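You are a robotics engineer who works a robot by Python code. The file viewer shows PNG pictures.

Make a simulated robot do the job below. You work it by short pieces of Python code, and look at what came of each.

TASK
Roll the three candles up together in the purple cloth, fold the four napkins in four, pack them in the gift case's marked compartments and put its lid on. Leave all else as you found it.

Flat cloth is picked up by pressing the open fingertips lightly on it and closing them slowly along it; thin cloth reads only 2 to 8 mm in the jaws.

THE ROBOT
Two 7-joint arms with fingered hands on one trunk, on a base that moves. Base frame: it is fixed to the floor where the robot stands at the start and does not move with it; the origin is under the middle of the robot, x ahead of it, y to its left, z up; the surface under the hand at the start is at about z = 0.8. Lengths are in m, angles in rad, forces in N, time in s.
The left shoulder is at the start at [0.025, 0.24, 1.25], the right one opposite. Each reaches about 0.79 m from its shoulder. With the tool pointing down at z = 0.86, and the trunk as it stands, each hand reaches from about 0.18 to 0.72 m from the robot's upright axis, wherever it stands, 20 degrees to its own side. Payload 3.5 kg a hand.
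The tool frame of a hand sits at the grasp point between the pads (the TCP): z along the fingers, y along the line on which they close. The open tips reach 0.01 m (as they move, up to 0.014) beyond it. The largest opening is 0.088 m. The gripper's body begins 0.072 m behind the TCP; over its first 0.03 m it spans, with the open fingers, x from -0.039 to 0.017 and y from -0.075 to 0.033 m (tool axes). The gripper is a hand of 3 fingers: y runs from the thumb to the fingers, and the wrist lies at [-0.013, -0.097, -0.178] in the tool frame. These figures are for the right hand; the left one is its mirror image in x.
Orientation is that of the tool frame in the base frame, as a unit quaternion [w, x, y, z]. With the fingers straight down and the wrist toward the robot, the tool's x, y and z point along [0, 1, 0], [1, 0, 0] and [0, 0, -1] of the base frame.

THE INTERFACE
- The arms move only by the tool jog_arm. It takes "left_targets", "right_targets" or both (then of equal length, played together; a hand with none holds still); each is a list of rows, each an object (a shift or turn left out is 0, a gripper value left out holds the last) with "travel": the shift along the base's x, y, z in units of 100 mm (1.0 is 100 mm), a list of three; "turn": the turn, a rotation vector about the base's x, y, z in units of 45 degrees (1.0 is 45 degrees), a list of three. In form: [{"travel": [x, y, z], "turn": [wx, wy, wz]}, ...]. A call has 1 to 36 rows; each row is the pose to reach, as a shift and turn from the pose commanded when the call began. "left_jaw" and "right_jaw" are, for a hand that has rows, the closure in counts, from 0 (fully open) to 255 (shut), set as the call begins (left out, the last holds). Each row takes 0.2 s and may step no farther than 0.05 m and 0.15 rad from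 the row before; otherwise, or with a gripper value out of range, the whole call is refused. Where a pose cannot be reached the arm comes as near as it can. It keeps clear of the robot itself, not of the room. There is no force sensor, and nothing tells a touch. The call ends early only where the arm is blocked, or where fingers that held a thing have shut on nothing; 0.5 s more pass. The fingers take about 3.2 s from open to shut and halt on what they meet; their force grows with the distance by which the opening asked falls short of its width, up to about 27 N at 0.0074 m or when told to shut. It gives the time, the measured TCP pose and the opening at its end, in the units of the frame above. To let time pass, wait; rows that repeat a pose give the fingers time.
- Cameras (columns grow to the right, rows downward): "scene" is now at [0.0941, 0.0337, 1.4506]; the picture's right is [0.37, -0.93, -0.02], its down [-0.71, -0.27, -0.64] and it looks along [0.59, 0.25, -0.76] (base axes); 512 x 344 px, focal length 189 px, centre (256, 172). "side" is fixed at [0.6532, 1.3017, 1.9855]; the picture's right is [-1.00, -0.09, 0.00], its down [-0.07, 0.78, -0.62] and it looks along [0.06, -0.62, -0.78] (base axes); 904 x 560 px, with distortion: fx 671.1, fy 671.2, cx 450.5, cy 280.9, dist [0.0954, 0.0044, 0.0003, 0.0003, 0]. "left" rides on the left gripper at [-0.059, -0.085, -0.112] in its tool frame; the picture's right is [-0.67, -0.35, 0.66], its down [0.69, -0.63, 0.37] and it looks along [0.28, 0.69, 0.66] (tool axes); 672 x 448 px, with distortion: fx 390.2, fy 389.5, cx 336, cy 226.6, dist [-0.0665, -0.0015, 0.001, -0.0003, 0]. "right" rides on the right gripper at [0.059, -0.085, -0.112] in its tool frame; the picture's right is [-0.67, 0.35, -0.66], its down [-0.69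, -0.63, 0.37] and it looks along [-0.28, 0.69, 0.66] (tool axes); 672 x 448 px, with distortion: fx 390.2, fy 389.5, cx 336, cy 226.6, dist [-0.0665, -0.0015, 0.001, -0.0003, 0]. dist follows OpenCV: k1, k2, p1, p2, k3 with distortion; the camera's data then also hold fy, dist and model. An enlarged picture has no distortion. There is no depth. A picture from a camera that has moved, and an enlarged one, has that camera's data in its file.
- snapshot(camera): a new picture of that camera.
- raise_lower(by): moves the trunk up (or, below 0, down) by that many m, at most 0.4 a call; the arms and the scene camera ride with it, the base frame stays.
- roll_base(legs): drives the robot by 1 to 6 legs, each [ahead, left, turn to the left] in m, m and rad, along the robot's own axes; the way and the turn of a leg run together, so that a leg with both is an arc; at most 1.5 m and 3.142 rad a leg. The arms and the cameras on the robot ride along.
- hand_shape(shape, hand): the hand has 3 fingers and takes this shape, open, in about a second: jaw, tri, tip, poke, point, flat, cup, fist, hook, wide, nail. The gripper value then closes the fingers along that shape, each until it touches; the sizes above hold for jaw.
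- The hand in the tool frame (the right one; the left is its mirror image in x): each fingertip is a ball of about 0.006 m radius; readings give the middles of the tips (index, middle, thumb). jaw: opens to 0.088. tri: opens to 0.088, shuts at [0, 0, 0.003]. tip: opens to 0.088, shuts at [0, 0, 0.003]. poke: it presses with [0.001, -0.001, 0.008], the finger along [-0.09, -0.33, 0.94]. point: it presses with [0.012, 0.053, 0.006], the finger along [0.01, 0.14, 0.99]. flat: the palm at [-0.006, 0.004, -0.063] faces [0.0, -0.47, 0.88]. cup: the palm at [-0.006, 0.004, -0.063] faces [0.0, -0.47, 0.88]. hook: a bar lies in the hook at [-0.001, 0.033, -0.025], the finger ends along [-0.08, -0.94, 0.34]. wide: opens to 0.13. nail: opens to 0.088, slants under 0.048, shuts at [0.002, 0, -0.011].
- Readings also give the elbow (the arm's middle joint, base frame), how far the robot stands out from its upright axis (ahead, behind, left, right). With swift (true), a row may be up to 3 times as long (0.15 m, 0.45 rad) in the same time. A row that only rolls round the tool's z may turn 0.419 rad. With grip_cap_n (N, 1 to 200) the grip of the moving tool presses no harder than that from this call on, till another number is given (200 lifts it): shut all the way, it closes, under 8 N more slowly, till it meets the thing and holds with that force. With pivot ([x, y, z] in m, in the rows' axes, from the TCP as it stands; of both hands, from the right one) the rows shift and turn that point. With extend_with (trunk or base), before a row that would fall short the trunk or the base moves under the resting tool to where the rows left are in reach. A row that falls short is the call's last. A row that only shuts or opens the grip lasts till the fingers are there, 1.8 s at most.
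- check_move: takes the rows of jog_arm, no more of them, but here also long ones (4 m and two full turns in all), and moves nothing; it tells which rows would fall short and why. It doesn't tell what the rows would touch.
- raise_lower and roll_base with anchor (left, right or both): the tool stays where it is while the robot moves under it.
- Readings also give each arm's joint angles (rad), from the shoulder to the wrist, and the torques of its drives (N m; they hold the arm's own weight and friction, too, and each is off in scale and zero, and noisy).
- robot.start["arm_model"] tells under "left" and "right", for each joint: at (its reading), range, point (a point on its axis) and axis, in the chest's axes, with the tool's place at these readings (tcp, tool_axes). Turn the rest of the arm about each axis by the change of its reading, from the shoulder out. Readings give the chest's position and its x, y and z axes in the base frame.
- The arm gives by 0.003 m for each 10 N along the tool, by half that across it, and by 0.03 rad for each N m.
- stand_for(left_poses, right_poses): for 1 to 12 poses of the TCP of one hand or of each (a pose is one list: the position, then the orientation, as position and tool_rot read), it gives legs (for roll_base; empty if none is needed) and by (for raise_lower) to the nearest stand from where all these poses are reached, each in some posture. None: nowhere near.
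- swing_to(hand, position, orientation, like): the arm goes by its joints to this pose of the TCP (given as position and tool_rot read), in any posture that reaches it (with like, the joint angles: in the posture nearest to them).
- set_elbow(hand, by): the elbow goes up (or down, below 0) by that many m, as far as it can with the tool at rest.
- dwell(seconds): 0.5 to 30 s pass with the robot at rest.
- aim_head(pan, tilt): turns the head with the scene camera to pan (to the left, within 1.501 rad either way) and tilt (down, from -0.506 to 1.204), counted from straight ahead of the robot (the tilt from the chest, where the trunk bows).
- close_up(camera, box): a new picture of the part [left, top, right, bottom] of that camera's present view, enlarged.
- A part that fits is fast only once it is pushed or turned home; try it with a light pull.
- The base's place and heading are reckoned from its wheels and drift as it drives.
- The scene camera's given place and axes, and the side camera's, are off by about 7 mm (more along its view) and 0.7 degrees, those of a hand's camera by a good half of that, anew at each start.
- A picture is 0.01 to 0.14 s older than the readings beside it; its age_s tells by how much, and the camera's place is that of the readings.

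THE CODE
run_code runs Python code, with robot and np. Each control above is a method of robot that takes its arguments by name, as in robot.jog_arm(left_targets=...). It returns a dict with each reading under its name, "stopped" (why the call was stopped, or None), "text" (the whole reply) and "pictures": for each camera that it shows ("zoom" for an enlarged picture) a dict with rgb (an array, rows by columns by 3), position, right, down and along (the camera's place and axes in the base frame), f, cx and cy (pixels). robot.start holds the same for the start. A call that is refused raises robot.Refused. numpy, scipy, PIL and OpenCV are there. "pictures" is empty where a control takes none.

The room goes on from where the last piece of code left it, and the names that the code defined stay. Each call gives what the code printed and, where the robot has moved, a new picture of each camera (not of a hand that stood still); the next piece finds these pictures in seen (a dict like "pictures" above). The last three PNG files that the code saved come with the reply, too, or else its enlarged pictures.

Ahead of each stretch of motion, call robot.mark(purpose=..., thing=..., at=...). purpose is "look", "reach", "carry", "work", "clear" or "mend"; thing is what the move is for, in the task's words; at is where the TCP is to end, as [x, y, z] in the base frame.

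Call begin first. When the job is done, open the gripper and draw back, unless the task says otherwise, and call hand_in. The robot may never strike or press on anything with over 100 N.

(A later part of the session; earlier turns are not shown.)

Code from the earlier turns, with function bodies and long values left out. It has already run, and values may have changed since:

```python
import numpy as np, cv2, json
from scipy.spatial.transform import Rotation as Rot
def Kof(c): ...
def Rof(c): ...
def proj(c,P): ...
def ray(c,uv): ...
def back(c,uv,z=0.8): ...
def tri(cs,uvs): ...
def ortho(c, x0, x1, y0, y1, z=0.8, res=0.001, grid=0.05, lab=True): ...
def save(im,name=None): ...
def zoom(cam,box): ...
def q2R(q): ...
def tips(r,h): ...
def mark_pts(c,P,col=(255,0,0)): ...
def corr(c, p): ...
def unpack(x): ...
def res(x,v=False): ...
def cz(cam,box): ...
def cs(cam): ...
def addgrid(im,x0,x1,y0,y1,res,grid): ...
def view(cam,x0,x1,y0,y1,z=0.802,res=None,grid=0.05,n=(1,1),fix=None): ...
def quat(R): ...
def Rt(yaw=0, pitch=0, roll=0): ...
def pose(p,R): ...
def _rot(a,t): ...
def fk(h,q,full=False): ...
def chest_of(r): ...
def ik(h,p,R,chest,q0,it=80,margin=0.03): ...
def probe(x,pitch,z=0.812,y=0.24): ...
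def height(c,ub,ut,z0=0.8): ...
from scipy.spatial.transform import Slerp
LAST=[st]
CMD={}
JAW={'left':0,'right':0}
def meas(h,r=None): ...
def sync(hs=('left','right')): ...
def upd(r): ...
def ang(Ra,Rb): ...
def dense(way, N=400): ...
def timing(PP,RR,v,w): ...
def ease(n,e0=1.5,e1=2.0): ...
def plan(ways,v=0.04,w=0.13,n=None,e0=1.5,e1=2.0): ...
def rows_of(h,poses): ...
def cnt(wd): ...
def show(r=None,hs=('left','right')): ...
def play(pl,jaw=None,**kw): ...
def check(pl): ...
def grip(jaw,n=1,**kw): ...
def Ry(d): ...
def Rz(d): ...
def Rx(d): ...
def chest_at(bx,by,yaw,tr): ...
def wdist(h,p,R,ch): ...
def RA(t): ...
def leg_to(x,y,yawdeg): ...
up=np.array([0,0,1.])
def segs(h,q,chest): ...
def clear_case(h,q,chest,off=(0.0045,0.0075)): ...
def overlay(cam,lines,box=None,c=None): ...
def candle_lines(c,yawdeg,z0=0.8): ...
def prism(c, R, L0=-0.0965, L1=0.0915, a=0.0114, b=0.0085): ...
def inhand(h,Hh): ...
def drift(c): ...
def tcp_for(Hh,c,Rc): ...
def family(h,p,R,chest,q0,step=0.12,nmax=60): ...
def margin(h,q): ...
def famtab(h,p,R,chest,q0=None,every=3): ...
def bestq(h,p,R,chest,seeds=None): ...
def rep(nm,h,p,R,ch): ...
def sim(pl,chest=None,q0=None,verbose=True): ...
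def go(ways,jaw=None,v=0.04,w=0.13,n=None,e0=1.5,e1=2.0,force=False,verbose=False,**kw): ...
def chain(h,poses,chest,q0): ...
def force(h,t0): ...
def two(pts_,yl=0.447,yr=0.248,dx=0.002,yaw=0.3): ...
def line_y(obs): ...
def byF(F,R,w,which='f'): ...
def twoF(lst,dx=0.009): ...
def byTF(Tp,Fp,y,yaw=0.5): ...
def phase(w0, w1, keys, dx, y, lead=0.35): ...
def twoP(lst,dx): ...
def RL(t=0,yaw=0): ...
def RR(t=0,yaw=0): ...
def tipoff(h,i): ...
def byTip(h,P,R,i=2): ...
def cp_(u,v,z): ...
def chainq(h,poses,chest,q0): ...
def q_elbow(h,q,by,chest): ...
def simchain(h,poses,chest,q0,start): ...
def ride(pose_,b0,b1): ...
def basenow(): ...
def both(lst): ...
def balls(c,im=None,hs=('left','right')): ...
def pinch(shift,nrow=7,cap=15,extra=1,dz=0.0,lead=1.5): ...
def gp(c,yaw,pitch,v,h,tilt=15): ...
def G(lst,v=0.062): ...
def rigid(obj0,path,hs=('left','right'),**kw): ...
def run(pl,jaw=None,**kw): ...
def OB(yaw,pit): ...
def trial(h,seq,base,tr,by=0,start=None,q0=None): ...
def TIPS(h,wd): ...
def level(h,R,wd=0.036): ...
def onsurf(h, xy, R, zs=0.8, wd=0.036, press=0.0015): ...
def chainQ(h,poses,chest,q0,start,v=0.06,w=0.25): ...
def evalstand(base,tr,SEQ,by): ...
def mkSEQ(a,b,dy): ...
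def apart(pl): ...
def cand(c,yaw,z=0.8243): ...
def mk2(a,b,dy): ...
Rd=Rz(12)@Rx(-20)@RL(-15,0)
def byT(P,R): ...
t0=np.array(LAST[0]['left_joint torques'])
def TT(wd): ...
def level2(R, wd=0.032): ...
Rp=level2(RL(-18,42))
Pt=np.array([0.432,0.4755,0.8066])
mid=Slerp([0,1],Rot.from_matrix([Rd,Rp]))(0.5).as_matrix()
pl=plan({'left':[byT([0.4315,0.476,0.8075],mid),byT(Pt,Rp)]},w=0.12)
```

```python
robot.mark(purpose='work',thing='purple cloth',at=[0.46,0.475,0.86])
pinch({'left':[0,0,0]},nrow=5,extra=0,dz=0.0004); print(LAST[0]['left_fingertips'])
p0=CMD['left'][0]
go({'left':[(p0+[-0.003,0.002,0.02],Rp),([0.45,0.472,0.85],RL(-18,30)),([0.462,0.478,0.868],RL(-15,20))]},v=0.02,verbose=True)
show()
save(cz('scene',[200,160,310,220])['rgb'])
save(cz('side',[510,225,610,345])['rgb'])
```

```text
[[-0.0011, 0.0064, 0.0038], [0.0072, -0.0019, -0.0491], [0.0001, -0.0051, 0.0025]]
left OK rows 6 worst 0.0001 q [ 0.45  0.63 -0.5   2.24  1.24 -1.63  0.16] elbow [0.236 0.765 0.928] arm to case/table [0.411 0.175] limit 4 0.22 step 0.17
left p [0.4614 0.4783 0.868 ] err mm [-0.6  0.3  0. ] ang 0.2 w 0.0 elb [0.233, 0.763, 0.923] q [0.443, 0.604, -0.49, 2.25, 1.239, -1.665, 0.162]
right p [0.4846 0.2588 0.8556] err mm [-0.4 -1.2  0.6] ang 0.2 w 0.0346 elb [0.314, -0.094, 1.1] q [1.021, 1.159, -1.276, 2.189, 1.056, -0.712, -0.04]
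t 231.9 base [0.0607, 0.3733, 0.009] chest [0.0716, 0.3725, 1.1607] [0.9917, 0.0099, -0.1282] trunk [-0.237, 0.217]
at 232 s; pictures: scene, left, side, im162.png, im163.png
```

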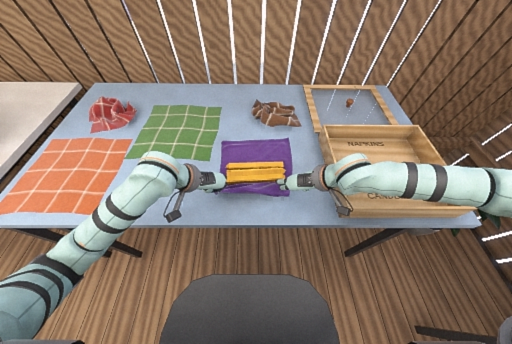

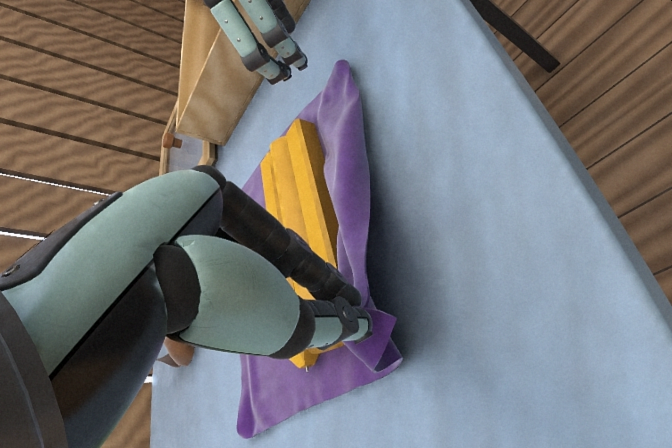

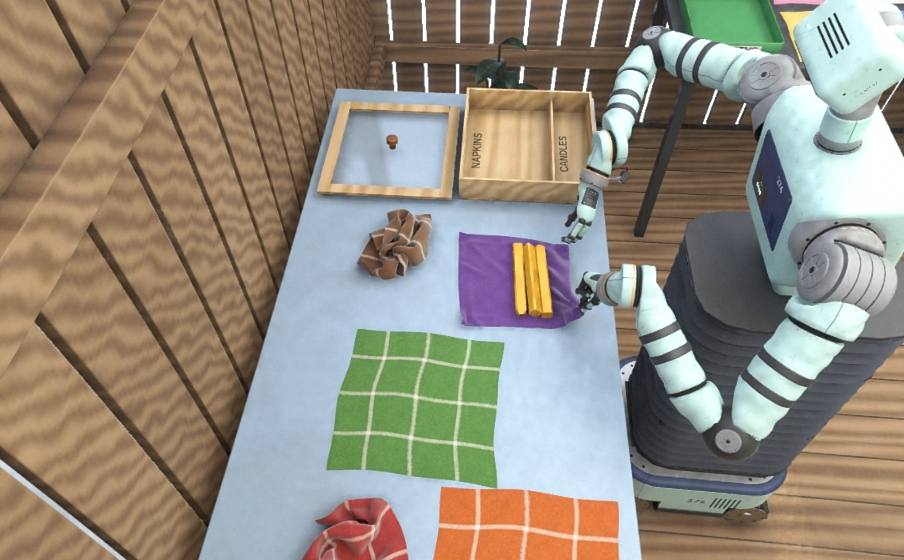

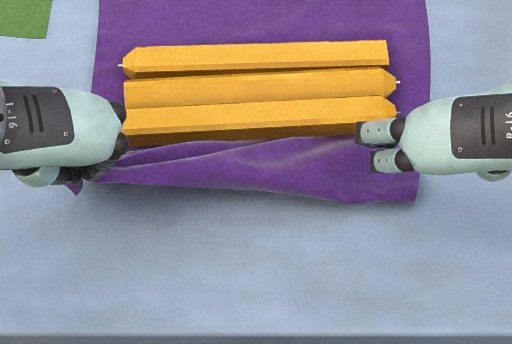

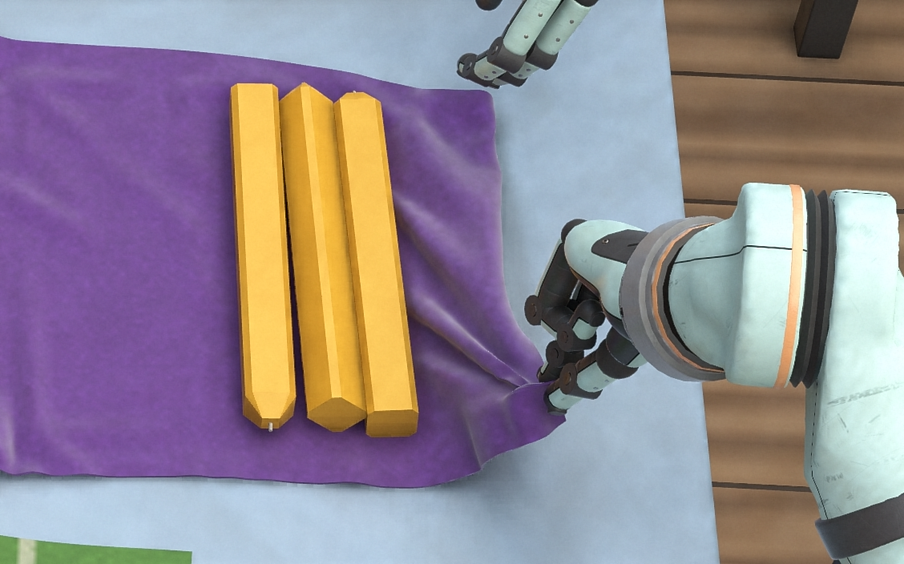

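```python
save(cs('right')['rgb'])
save(cz('right',[150,150,380,400])['rgb'])
im=view('side',0.42,0.76,0.20,0.54,z=0.804,res=0.0004,grid=0.02,fix=drift); save(im)
```

```text
at 232 s; pictures: im164.png, im165.png, im166.png
```

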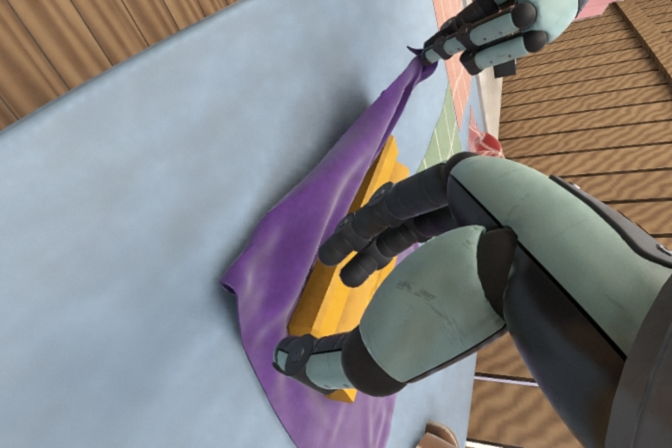

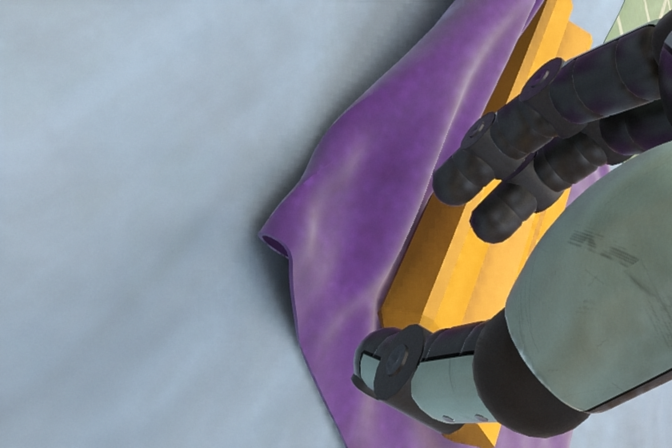

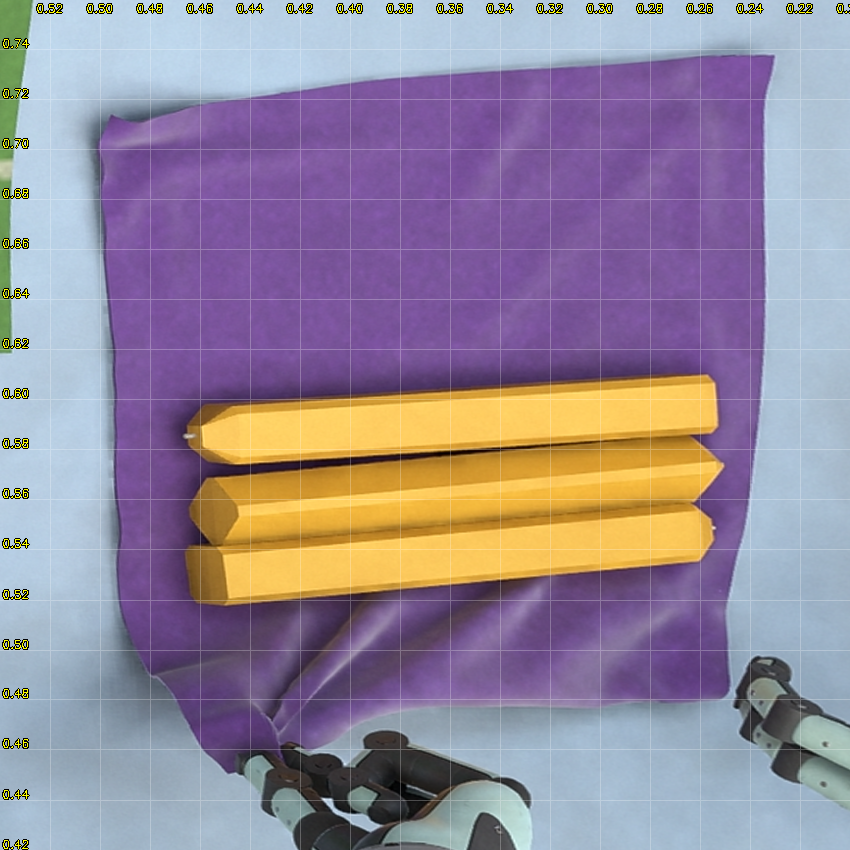

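```python
Rq=level('right',RR(-24,-2),0.036)
pq=onsurf('right',(0.4865,0.2795),Rq,0.8012,0.036); print(pq[0], (pq[0]+TIPS('right',0.036)@Rq.T).round(4))
ch=chest_of(LAST[0])
seqR=[(pq[0]+up*0.012,Rq),pq,(pq[0]+[0,0.017,0],Rq),([0.497,0.297,0.837],RR(-16,-2)),([0.522,0.297,0.856],RR(-3,-2)),([0.556,0.297,0.849],RR(14,-2))]
for by in [0,-0.05]:
    q=q_elbow('right',LAST[0]['right_joint angles'],by,ch) if by else LAST[0]['right_joint angles']
    r=chainQ('right',seqR,ch,q,CMD['right']); print(by,round(r['worst'],4),round(r['mg'],2),r['j'],r['cl'],round(r['q6'],2))
seqL=[([0.485,0.465,0.882],RL(-8,18)),([0.525,0.458,0.885],RL(3,15)),([0.563,0.456,0.864],RL(14,12))]
r=chainQ('left',seqL,ch,LAST[0]['left_joint angles'],CMD['left']); print(round(r['worst'],4),round(r['mg'],2),r['j'],r['cl'],round(r['q6'],2))
T=pq[0]+TIPS('right',0.036)@Rq.T
save(overlay('right',list(T-up*0.006),box=[150,150,380,400]))
```

```text
[0.4874 0.2797 0.8109] [[0.4847 0.3034 0.807 ]
 [0.4974 0.304  0.8124]
 [0.4883 0.2556 0.807 ]]
0 0.0002 0.38 4 0.126 0.69
-0.05 0.0001 0.38 4 0.118 0.87
0.0 0.35 4 0.175 1.69
at 232 s; pictures: im167.png
```

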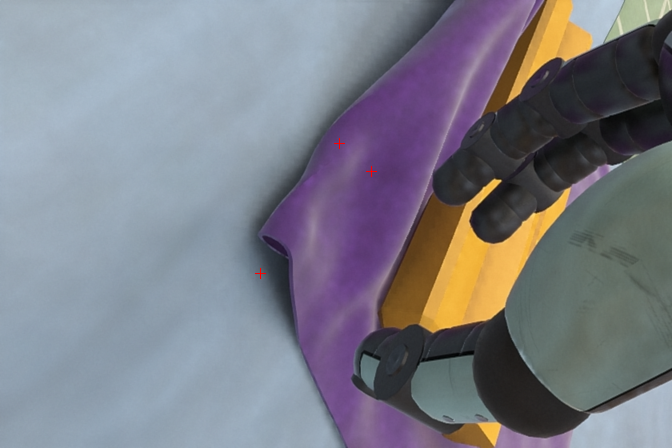

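```python
a=cz('right',[150,150,380,400]); c=cz('scene',[200,160,310,220]); b=drift(cz('side',[510,225,610,345]))
print(tri([a,c],[(259,235),(415,203)]), tri([a,b,c],[(259,235),(493,95),(415,203)]))
print(back(a,(290,260),0.804),back(a,(297,335),0.802),back(a,(335,125),0.808))
```

```text
(array([0.4771, 0.2589, 0.8058]), [1.6097906697855463e-05, 1.6097906697793183e-05]) (array([0.4778, 0.2576, 0.8075]), [0.0016936793466675812, 0.0036169328358558674, 0.002012937452046977])
[[0.4918 0.2631 0.804 ]] [[0.5106 0.2521 0.802 ]] [[0.4744 0.299  0.808 ]]
at 232 s; pictures: 588_zoom.png, 589_zoom.png, 590_zoom.png
```

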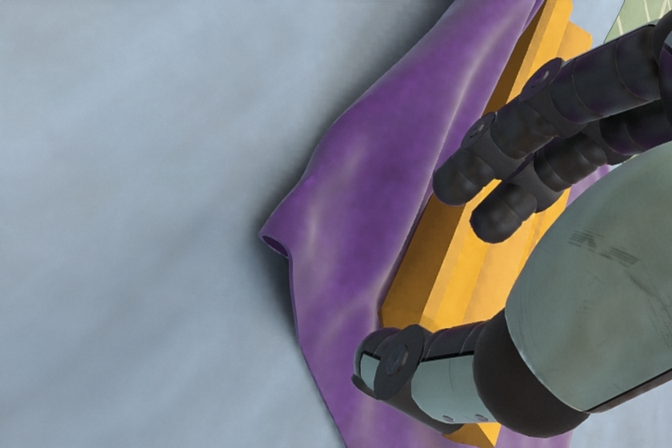

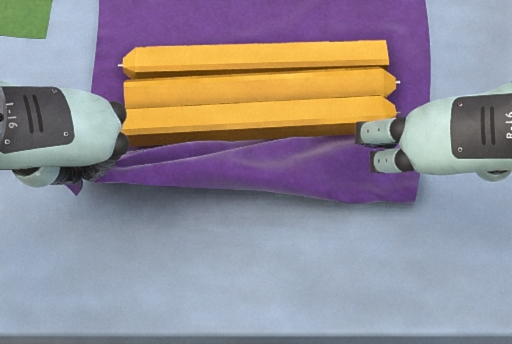

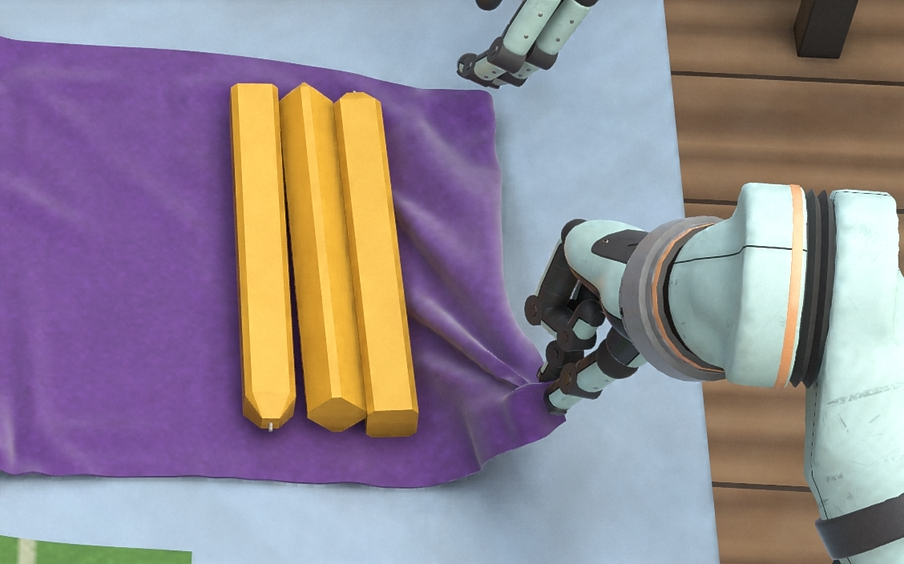

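```python
Rq=level('right',RR(-24,-2),0.031)
pq=onsurf('right',(0.486,0.2865),Rq,0.8012,0.031)
robot.mark(purpose='reach',thing='purple cloth',at=[float(v) for v in pq[0]])
t0=np.array(LAST[0]['right_joint torques'])
go({'right':[(pq[0]+up*0.02,Rq),pq]},jaw={'right':0.031},v=0.015)
print(force('right',t0).round(1), tips(LAST[0],'right').round(4))
save(cz('right',[220,200,420,420])['rgb'])
```

```text
[0.8 0.5 1.7] [[0.4832 0.3071 0.807 ]
 [0.497  0.3072 0.8145]
 [0.4869 0.2638 0.8094]]
at 234 s; pictures: scene, right, side, im168.png
```

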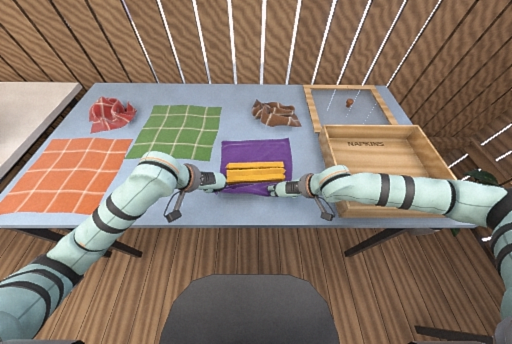

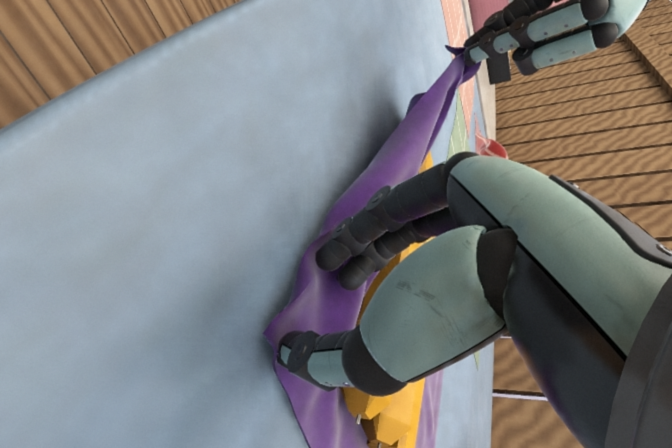

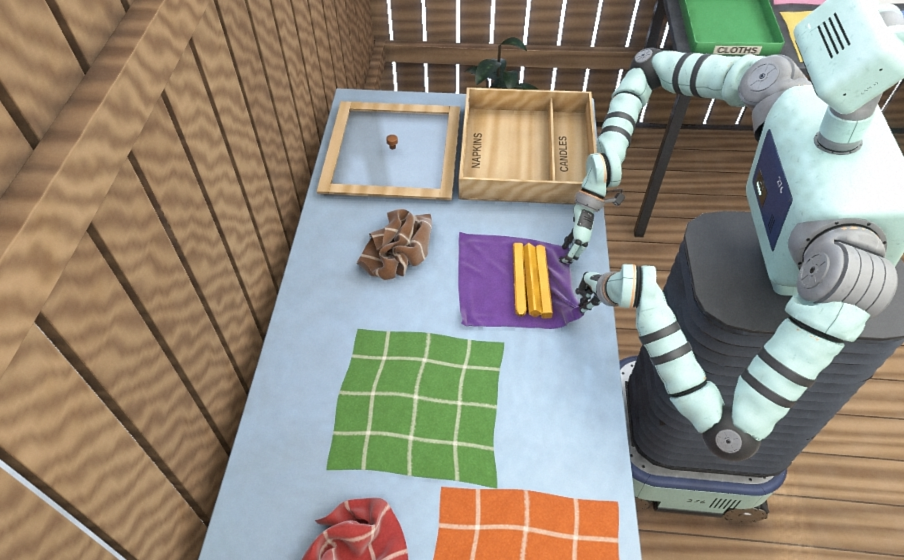

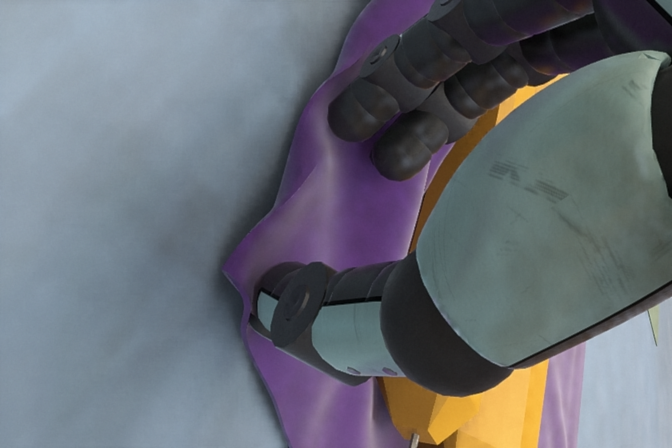

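```python
robot.mark(purpose='work',thing='purple cloth',at=[0.522,0.285,0.856])
pinch({'right':[0,0.012,0],'left':[0,-0.005,0]},nrow=5,extra=0,dz=-0.001); print(LAST[0]['right_fingertips'],LAST[0]['left_fingertips'])
go({'right':[([0.489,0.296,0.825],Rq),([0.499,0.29,0.842],RR(-15,-2)),([0.518,0.287,0.855],RR(-5,-2))],
    'left':[([0.468,0.468,0.874],RL(-13,19)),([0.48,0.461,0.881],RL(-9,18)),([0.50,0.457,0.886],RL(-3,16))]},v=0.02,w=0.1,verbose=True)
save(cz('scene',[200,150,310,220])['rgb'])
save(cz('side',[510,225,610,345])['rgb'])
```

```text
[[0.0057, 0.0044, 0.0046], [-0.0089, 0.0034, 0.0047], [-0.0008, -0.0079, 0.0034]] [[-0.0017, 0.0058, 0.0037], [0.0072, -0.0019, -0.0491], [0.0012, -0.0055, 0.003]]
right OK rows 6 worst 0.0002 q [ 1.27  0.99 -1.4   1.82  1.84 -0.78 -0.4 ] elbow [ 0.371 -0.044  1.121] arm to case/table [0.129 0.179] limit 4 0.46 step 0.26
left OK rows 6 worst 0.0002 q [ 0.67  0.58 -0.48  1.96  1.58 -1.71  0.14] elbow [0.294 0.743 0.952] arm to case/table [0.471 0.173] limit 4 0.29 step 0.08
arms apart 0.171
at 238 s; pictures: scene, right, left, side, im169.png, im170.png
```

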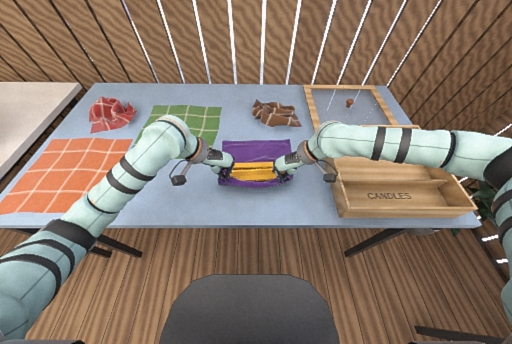

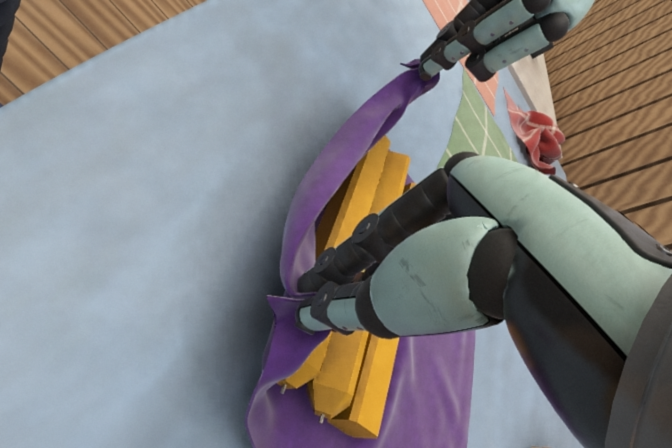

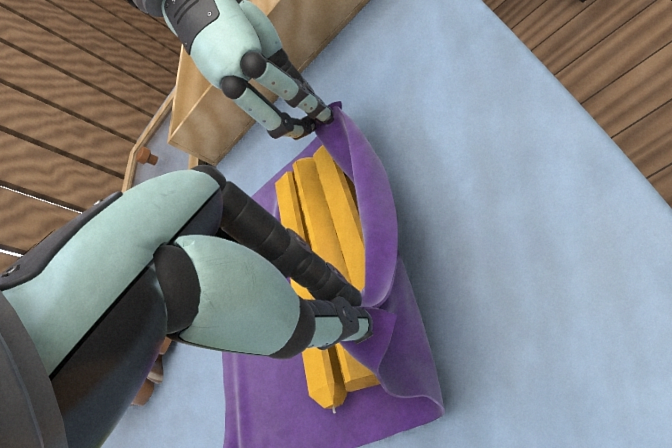

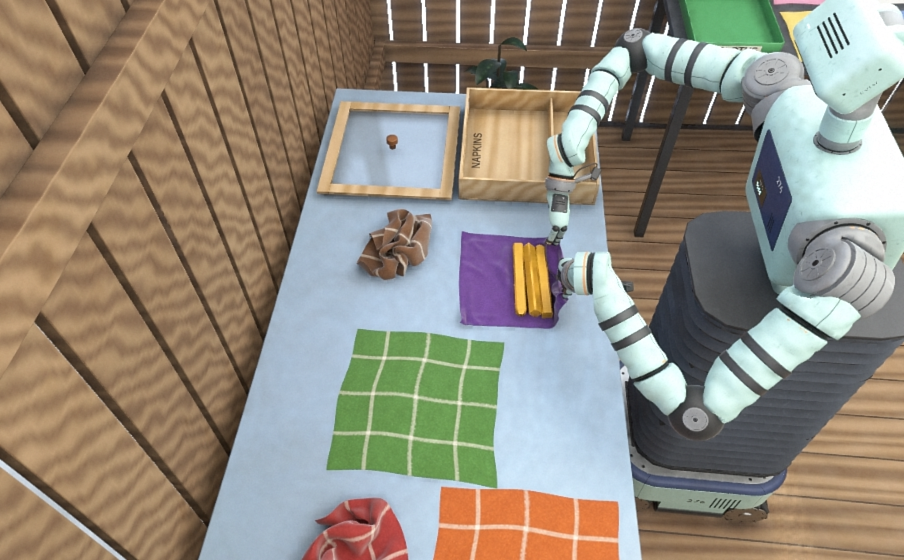

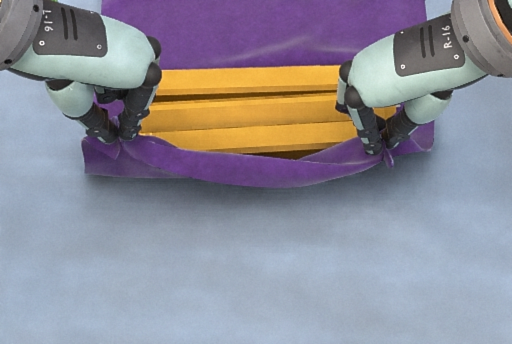

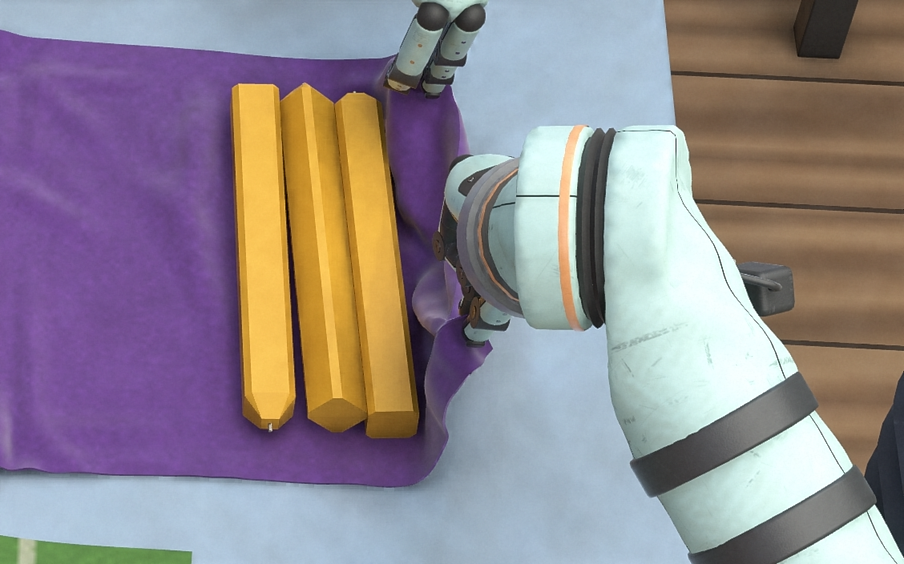

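```python
robot.mark(purpose='work',thing='purple cloth',at=[0.558,0.28,0.85])
go({'right':[([0.54,0.283,0.857],RR(6,-2)),([0.558,0.280,0.85],RR(17,-2))],
    'left':[([0.535,0.458,0.885],RL(8,14)),([0.565,0.459,0.866],RL(20,12))]},v=0.02,w=0.1,verbose=True)
save(cz('scene',[200,140,310,210])['rgb'])
save(cz('side',[490,225,590,345])['rgb'])
```

```text
right OK rows 6 worst 0.0001 q [ 1.3   0.76 -1.35  1.24  2.53 -1.27 -0.61] elbow [0.401 0.013 1.1  ] arm to case/table [0.162 0.216] limit 5 0.33 step 0.19
left OK rows 6 worst 0.0001 q [ 0.94  0.47 -0.5   1.24  2.03 -1.83 -0.09] elbow [0.36  0.695 0.994] arm to case/table [0.479 0.174] limit 4 0.6 step 0.17
arms apart 0.173
at 239 s; pictures: scene, right, left, side, im171.png, im172.png
```

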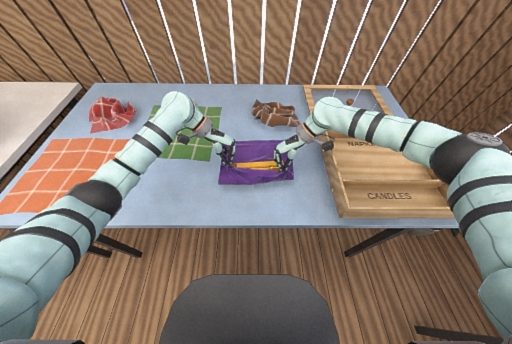

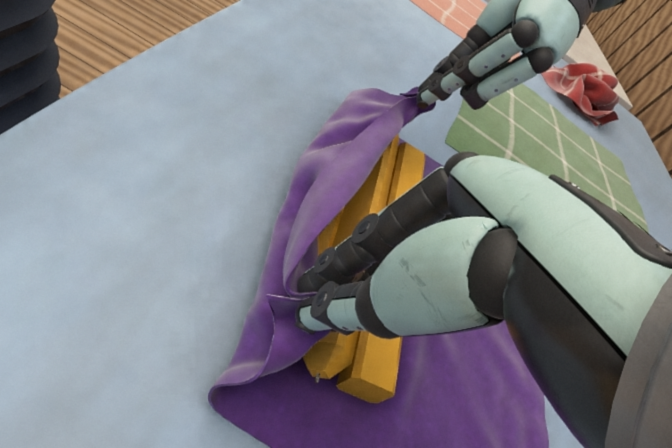

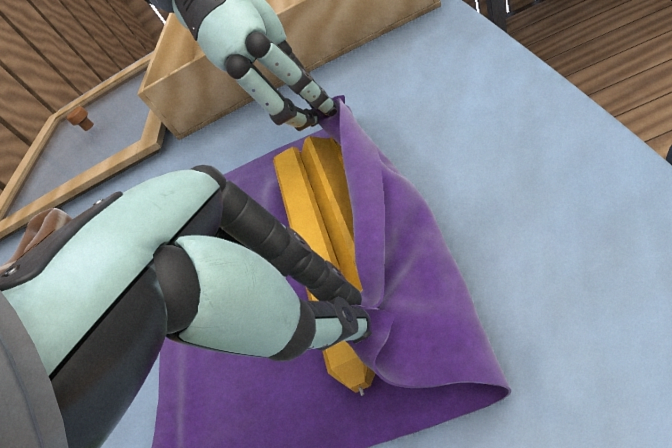

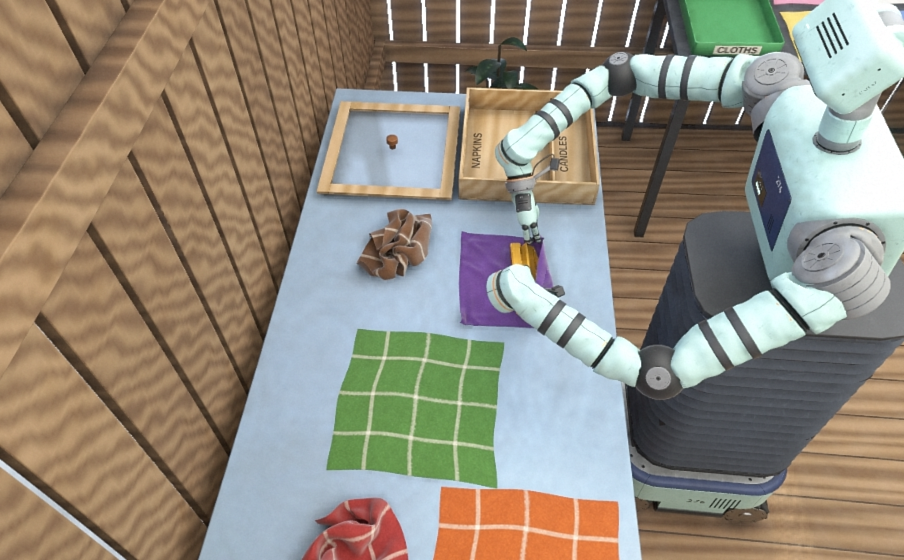

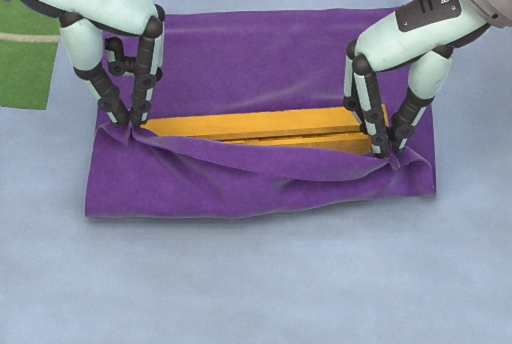

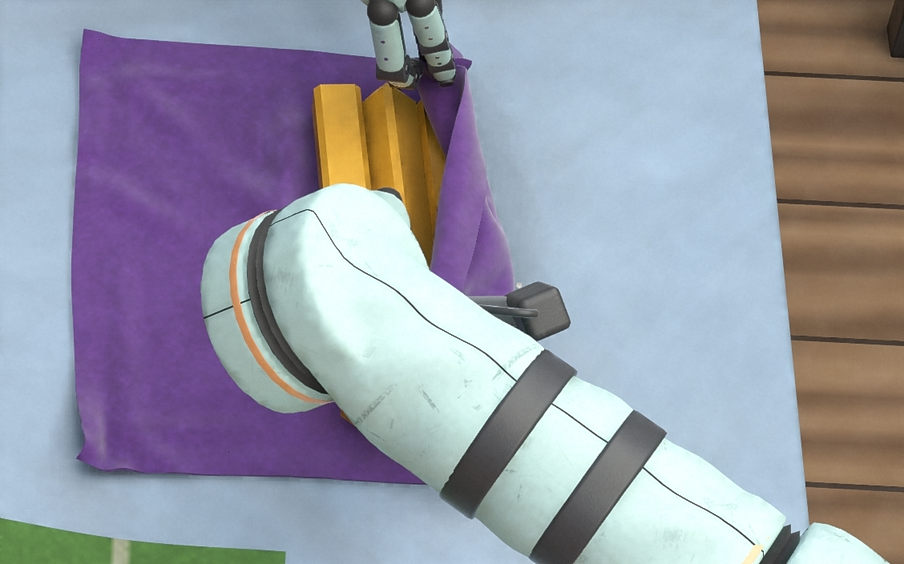

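```python
robot.mark(purpose='mend',thing='purple cloth',at=[0.503,0.285,0.85])
go({'right':[([0.53,0.283,0.858],RR(-5,-2)),([0.502,0.284,0.85],RR(-36,-2))],
    'left':[([0.515,0.459,0.887],RL(0,14)),([0.468,0.46,0.876],RL(-22,14))]},v=0.03,w=0.14,verbose=True)
save(cz('scene',[200,150,310,220])['rgb'])
save(cz('left',[280,60,480,340])['rgb'])
```

```text
right OK rows 9 worst 0.0002 q [ 0.99  1.05 -1.3   2.18  0.65 -0.78  0.19] elbow [ 0.327 -0.077  1.071] arm to case/table [0.149 0.201] limit 4 0.33 step 0.34
left OK rows 9 worst 0.0 q [ 0.47  0.58 -0.54  2.25  1.16 -1.62  0.05] elbow [0.242 0.753 0.922] arm to case/table [0.461 0.174] limit 4 0.26 step 0.2
arms apart 0.172
at 242 s; pictures: scene, right, left, side, im173.png, im174.png
```

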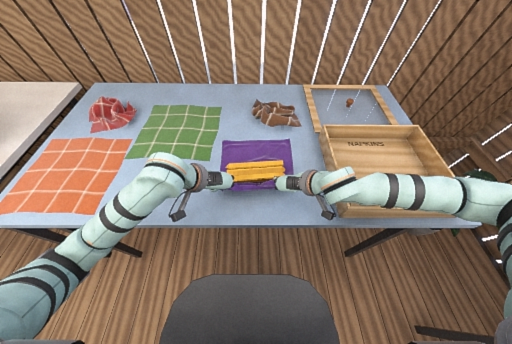

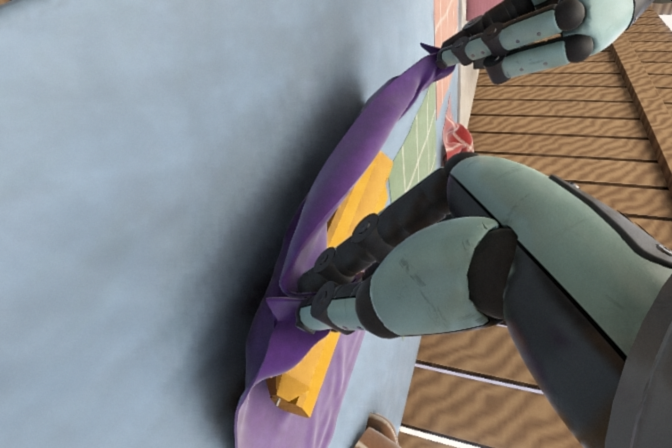

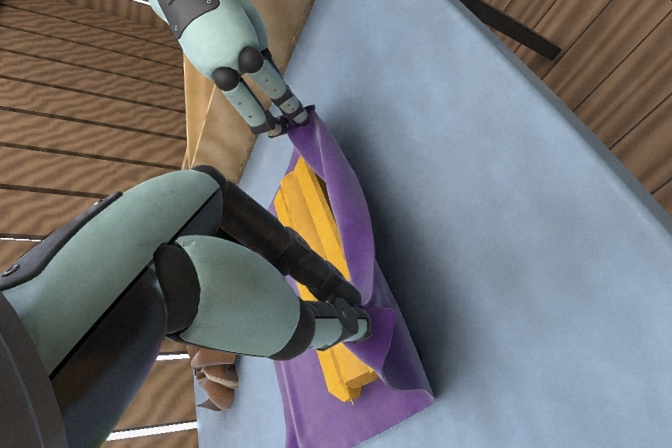

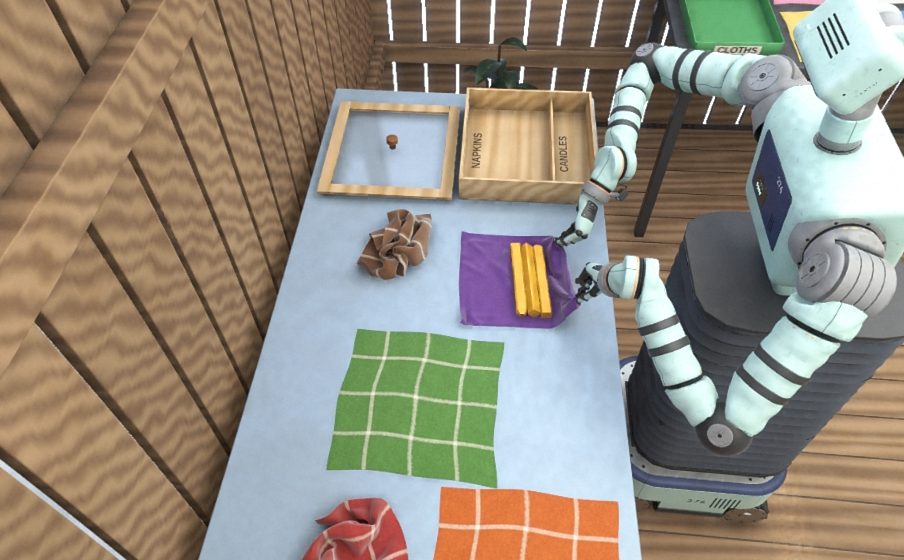

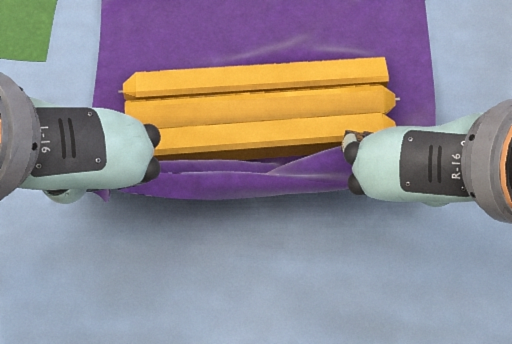

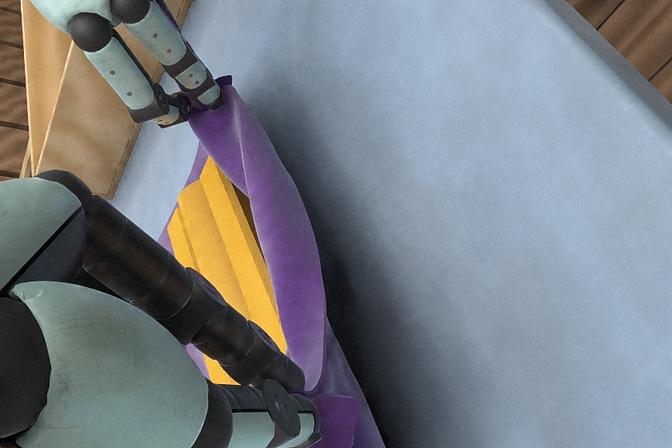

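```python
c=cz('scene',[200,150,310,220]); a=cz('left',[280,60,480,340]); b=cz('right',[220,20,480,340])
def raypts(c,uv,zs): return [back(c,uv,z)[0] for z in zs]
zs=[0.81,0.82,0.83,0.84,0.85,0.86]
for uv in [(250,199),(250,174)]:
    print(np.round(raypts(c,uv,zs),3).tolist())
L=raypts(c,(250,199),zs); L2=raypts(c,(250,174),zs)
save(overlay('left',L+L2,c=a)); save(overlay('right',L+L2,c=b))
```

```text
[[0.494, 0.373, 0.81], [0.488, 0.373, 0.82], [0.483, 0.373, 0.83], [0.477, 0.373, 0.84], [0.472, 0.373, 0.85], [0.466, 0.373, 0.86]]
[[0.514, 0.374, 0.81], [0.508, 0.373, 0.82], [0.502, 0.373, 0.83], [0.496, 0.373, 0.84], [0.49, 0.373, 0.85], [0.485, 0.373, 0.86]]
at 242 s; pictures: im175.png, im176.png
```

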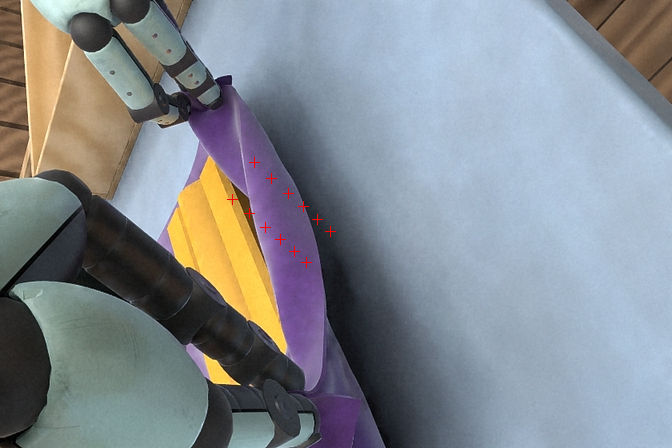

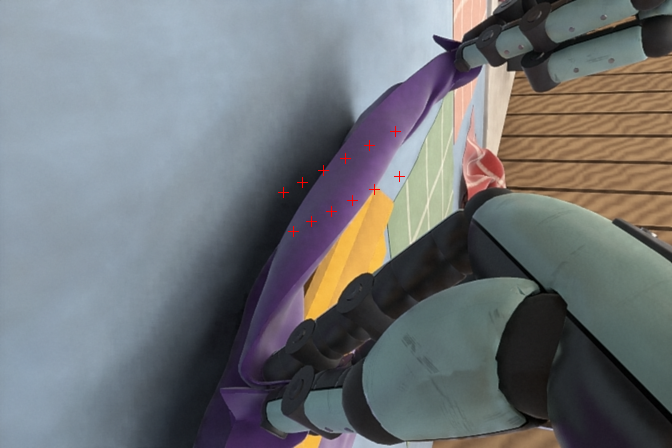

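```python
grip({'right':0.036},n=1)
go({'right':[([0.49,0.272,0.868],RR(-32,-2))]},v=0.02)
save(cz('scene',[200,150,310,220])['rgb'])
save(cz('side',[510,225,610,345])['rgb'])
```

```text
at 244 s; pictures: scene, right, side, im177.png, im178.png
```

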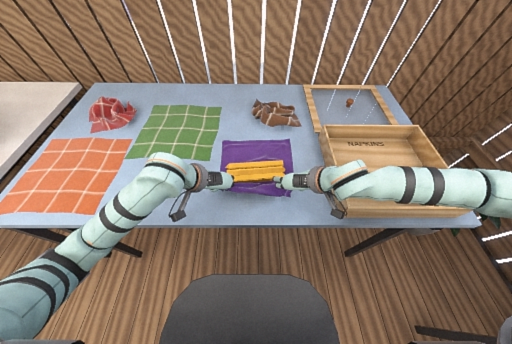

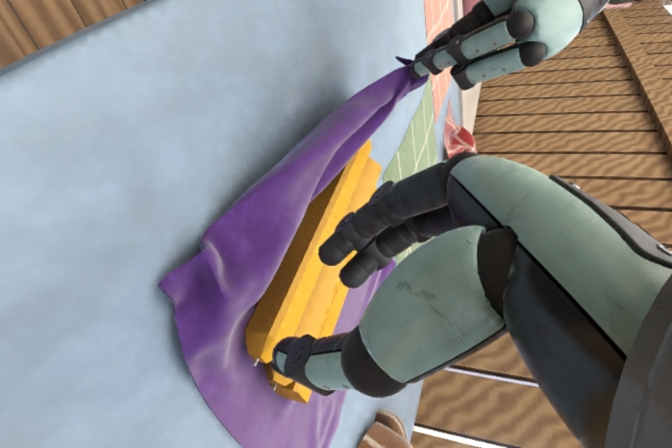

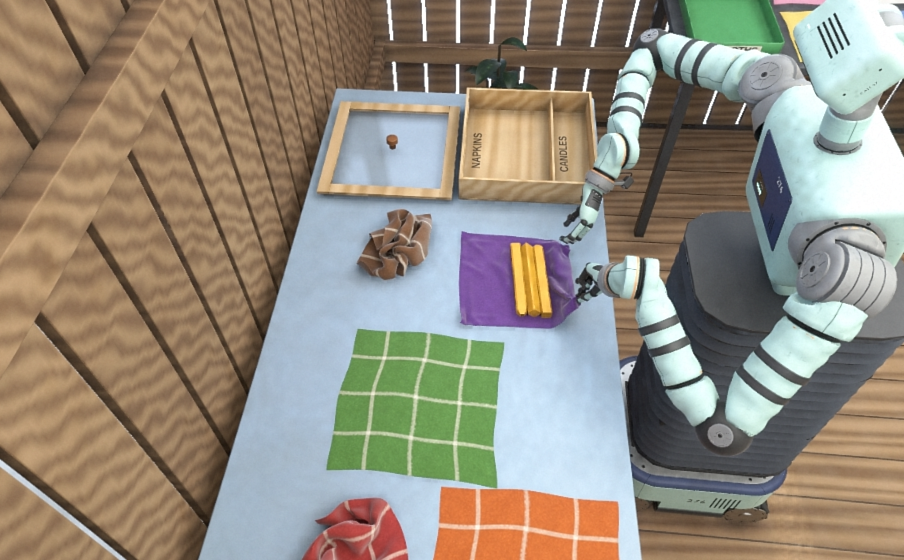

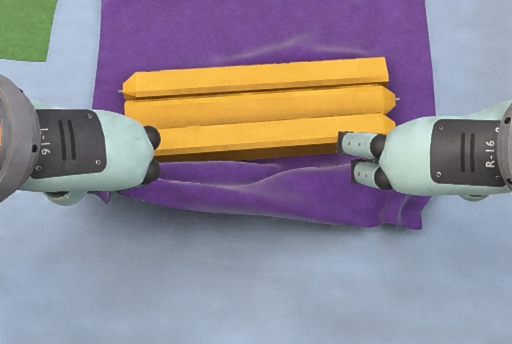

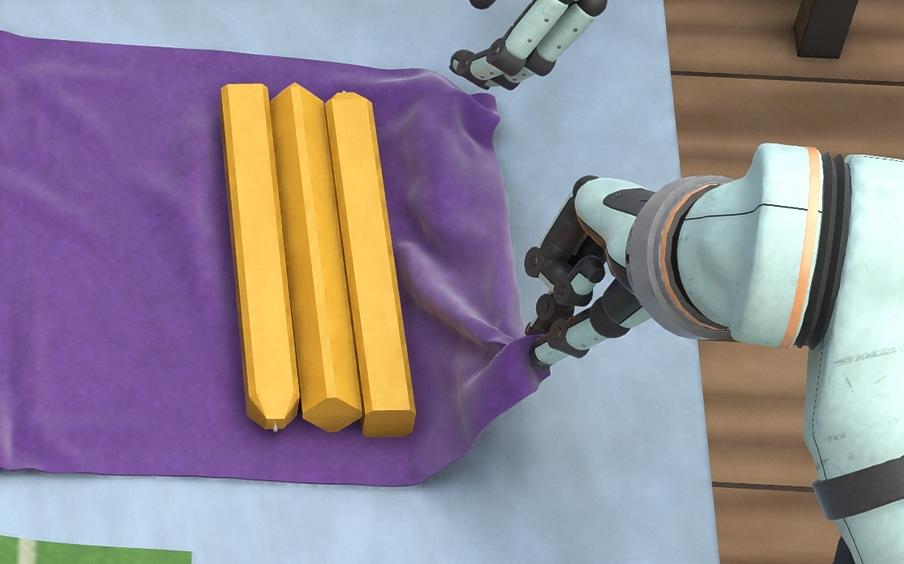

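```python
a=cz('right',[140,200,290,340]); save(a['rgb'])
save(cz('scene',[265,180,305,205])['rgb'])
save(cz('left',[290,70,400,220])['rgb'])
```

```text
at 244 s; pictures: im179.png, im180.png, im181.png
```

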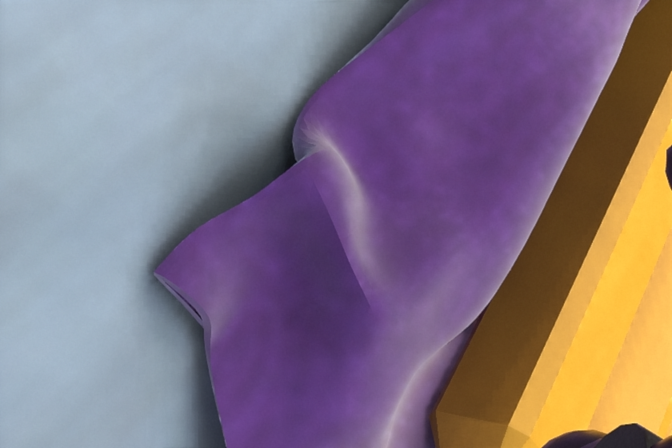

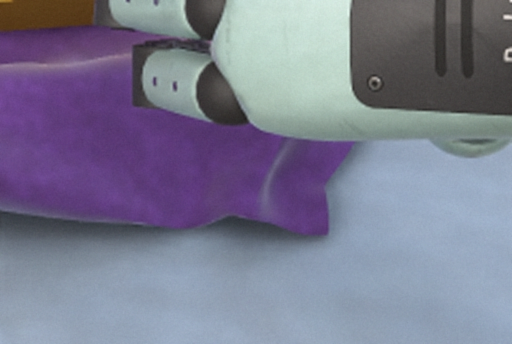

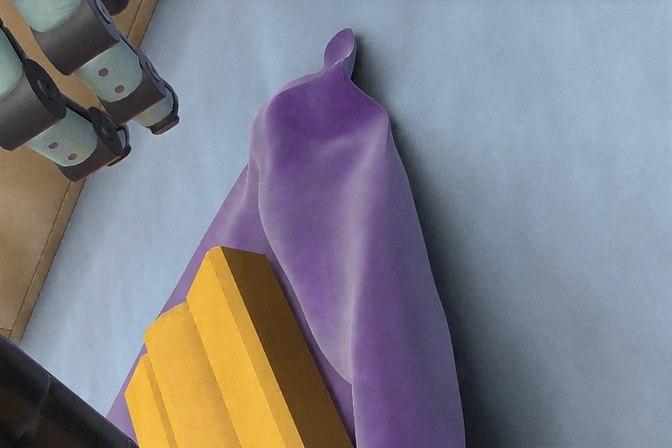

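```python
upd(robot.hand_shape(shape='tip',hand='right')); JAW['right']=0.088
im=view('side',0.44,0.62,0.21,0.40,z=0.804,res=0.00022,grid=0.01,fix=drift); save(im)
im=view('right',0.44,0.62,0.21,0.40,z=0.804,res=0.00022,grid=0.01); save(im)
```

```text
at 245 s; pictures: scene, right, side, im182.png, im183.png
```

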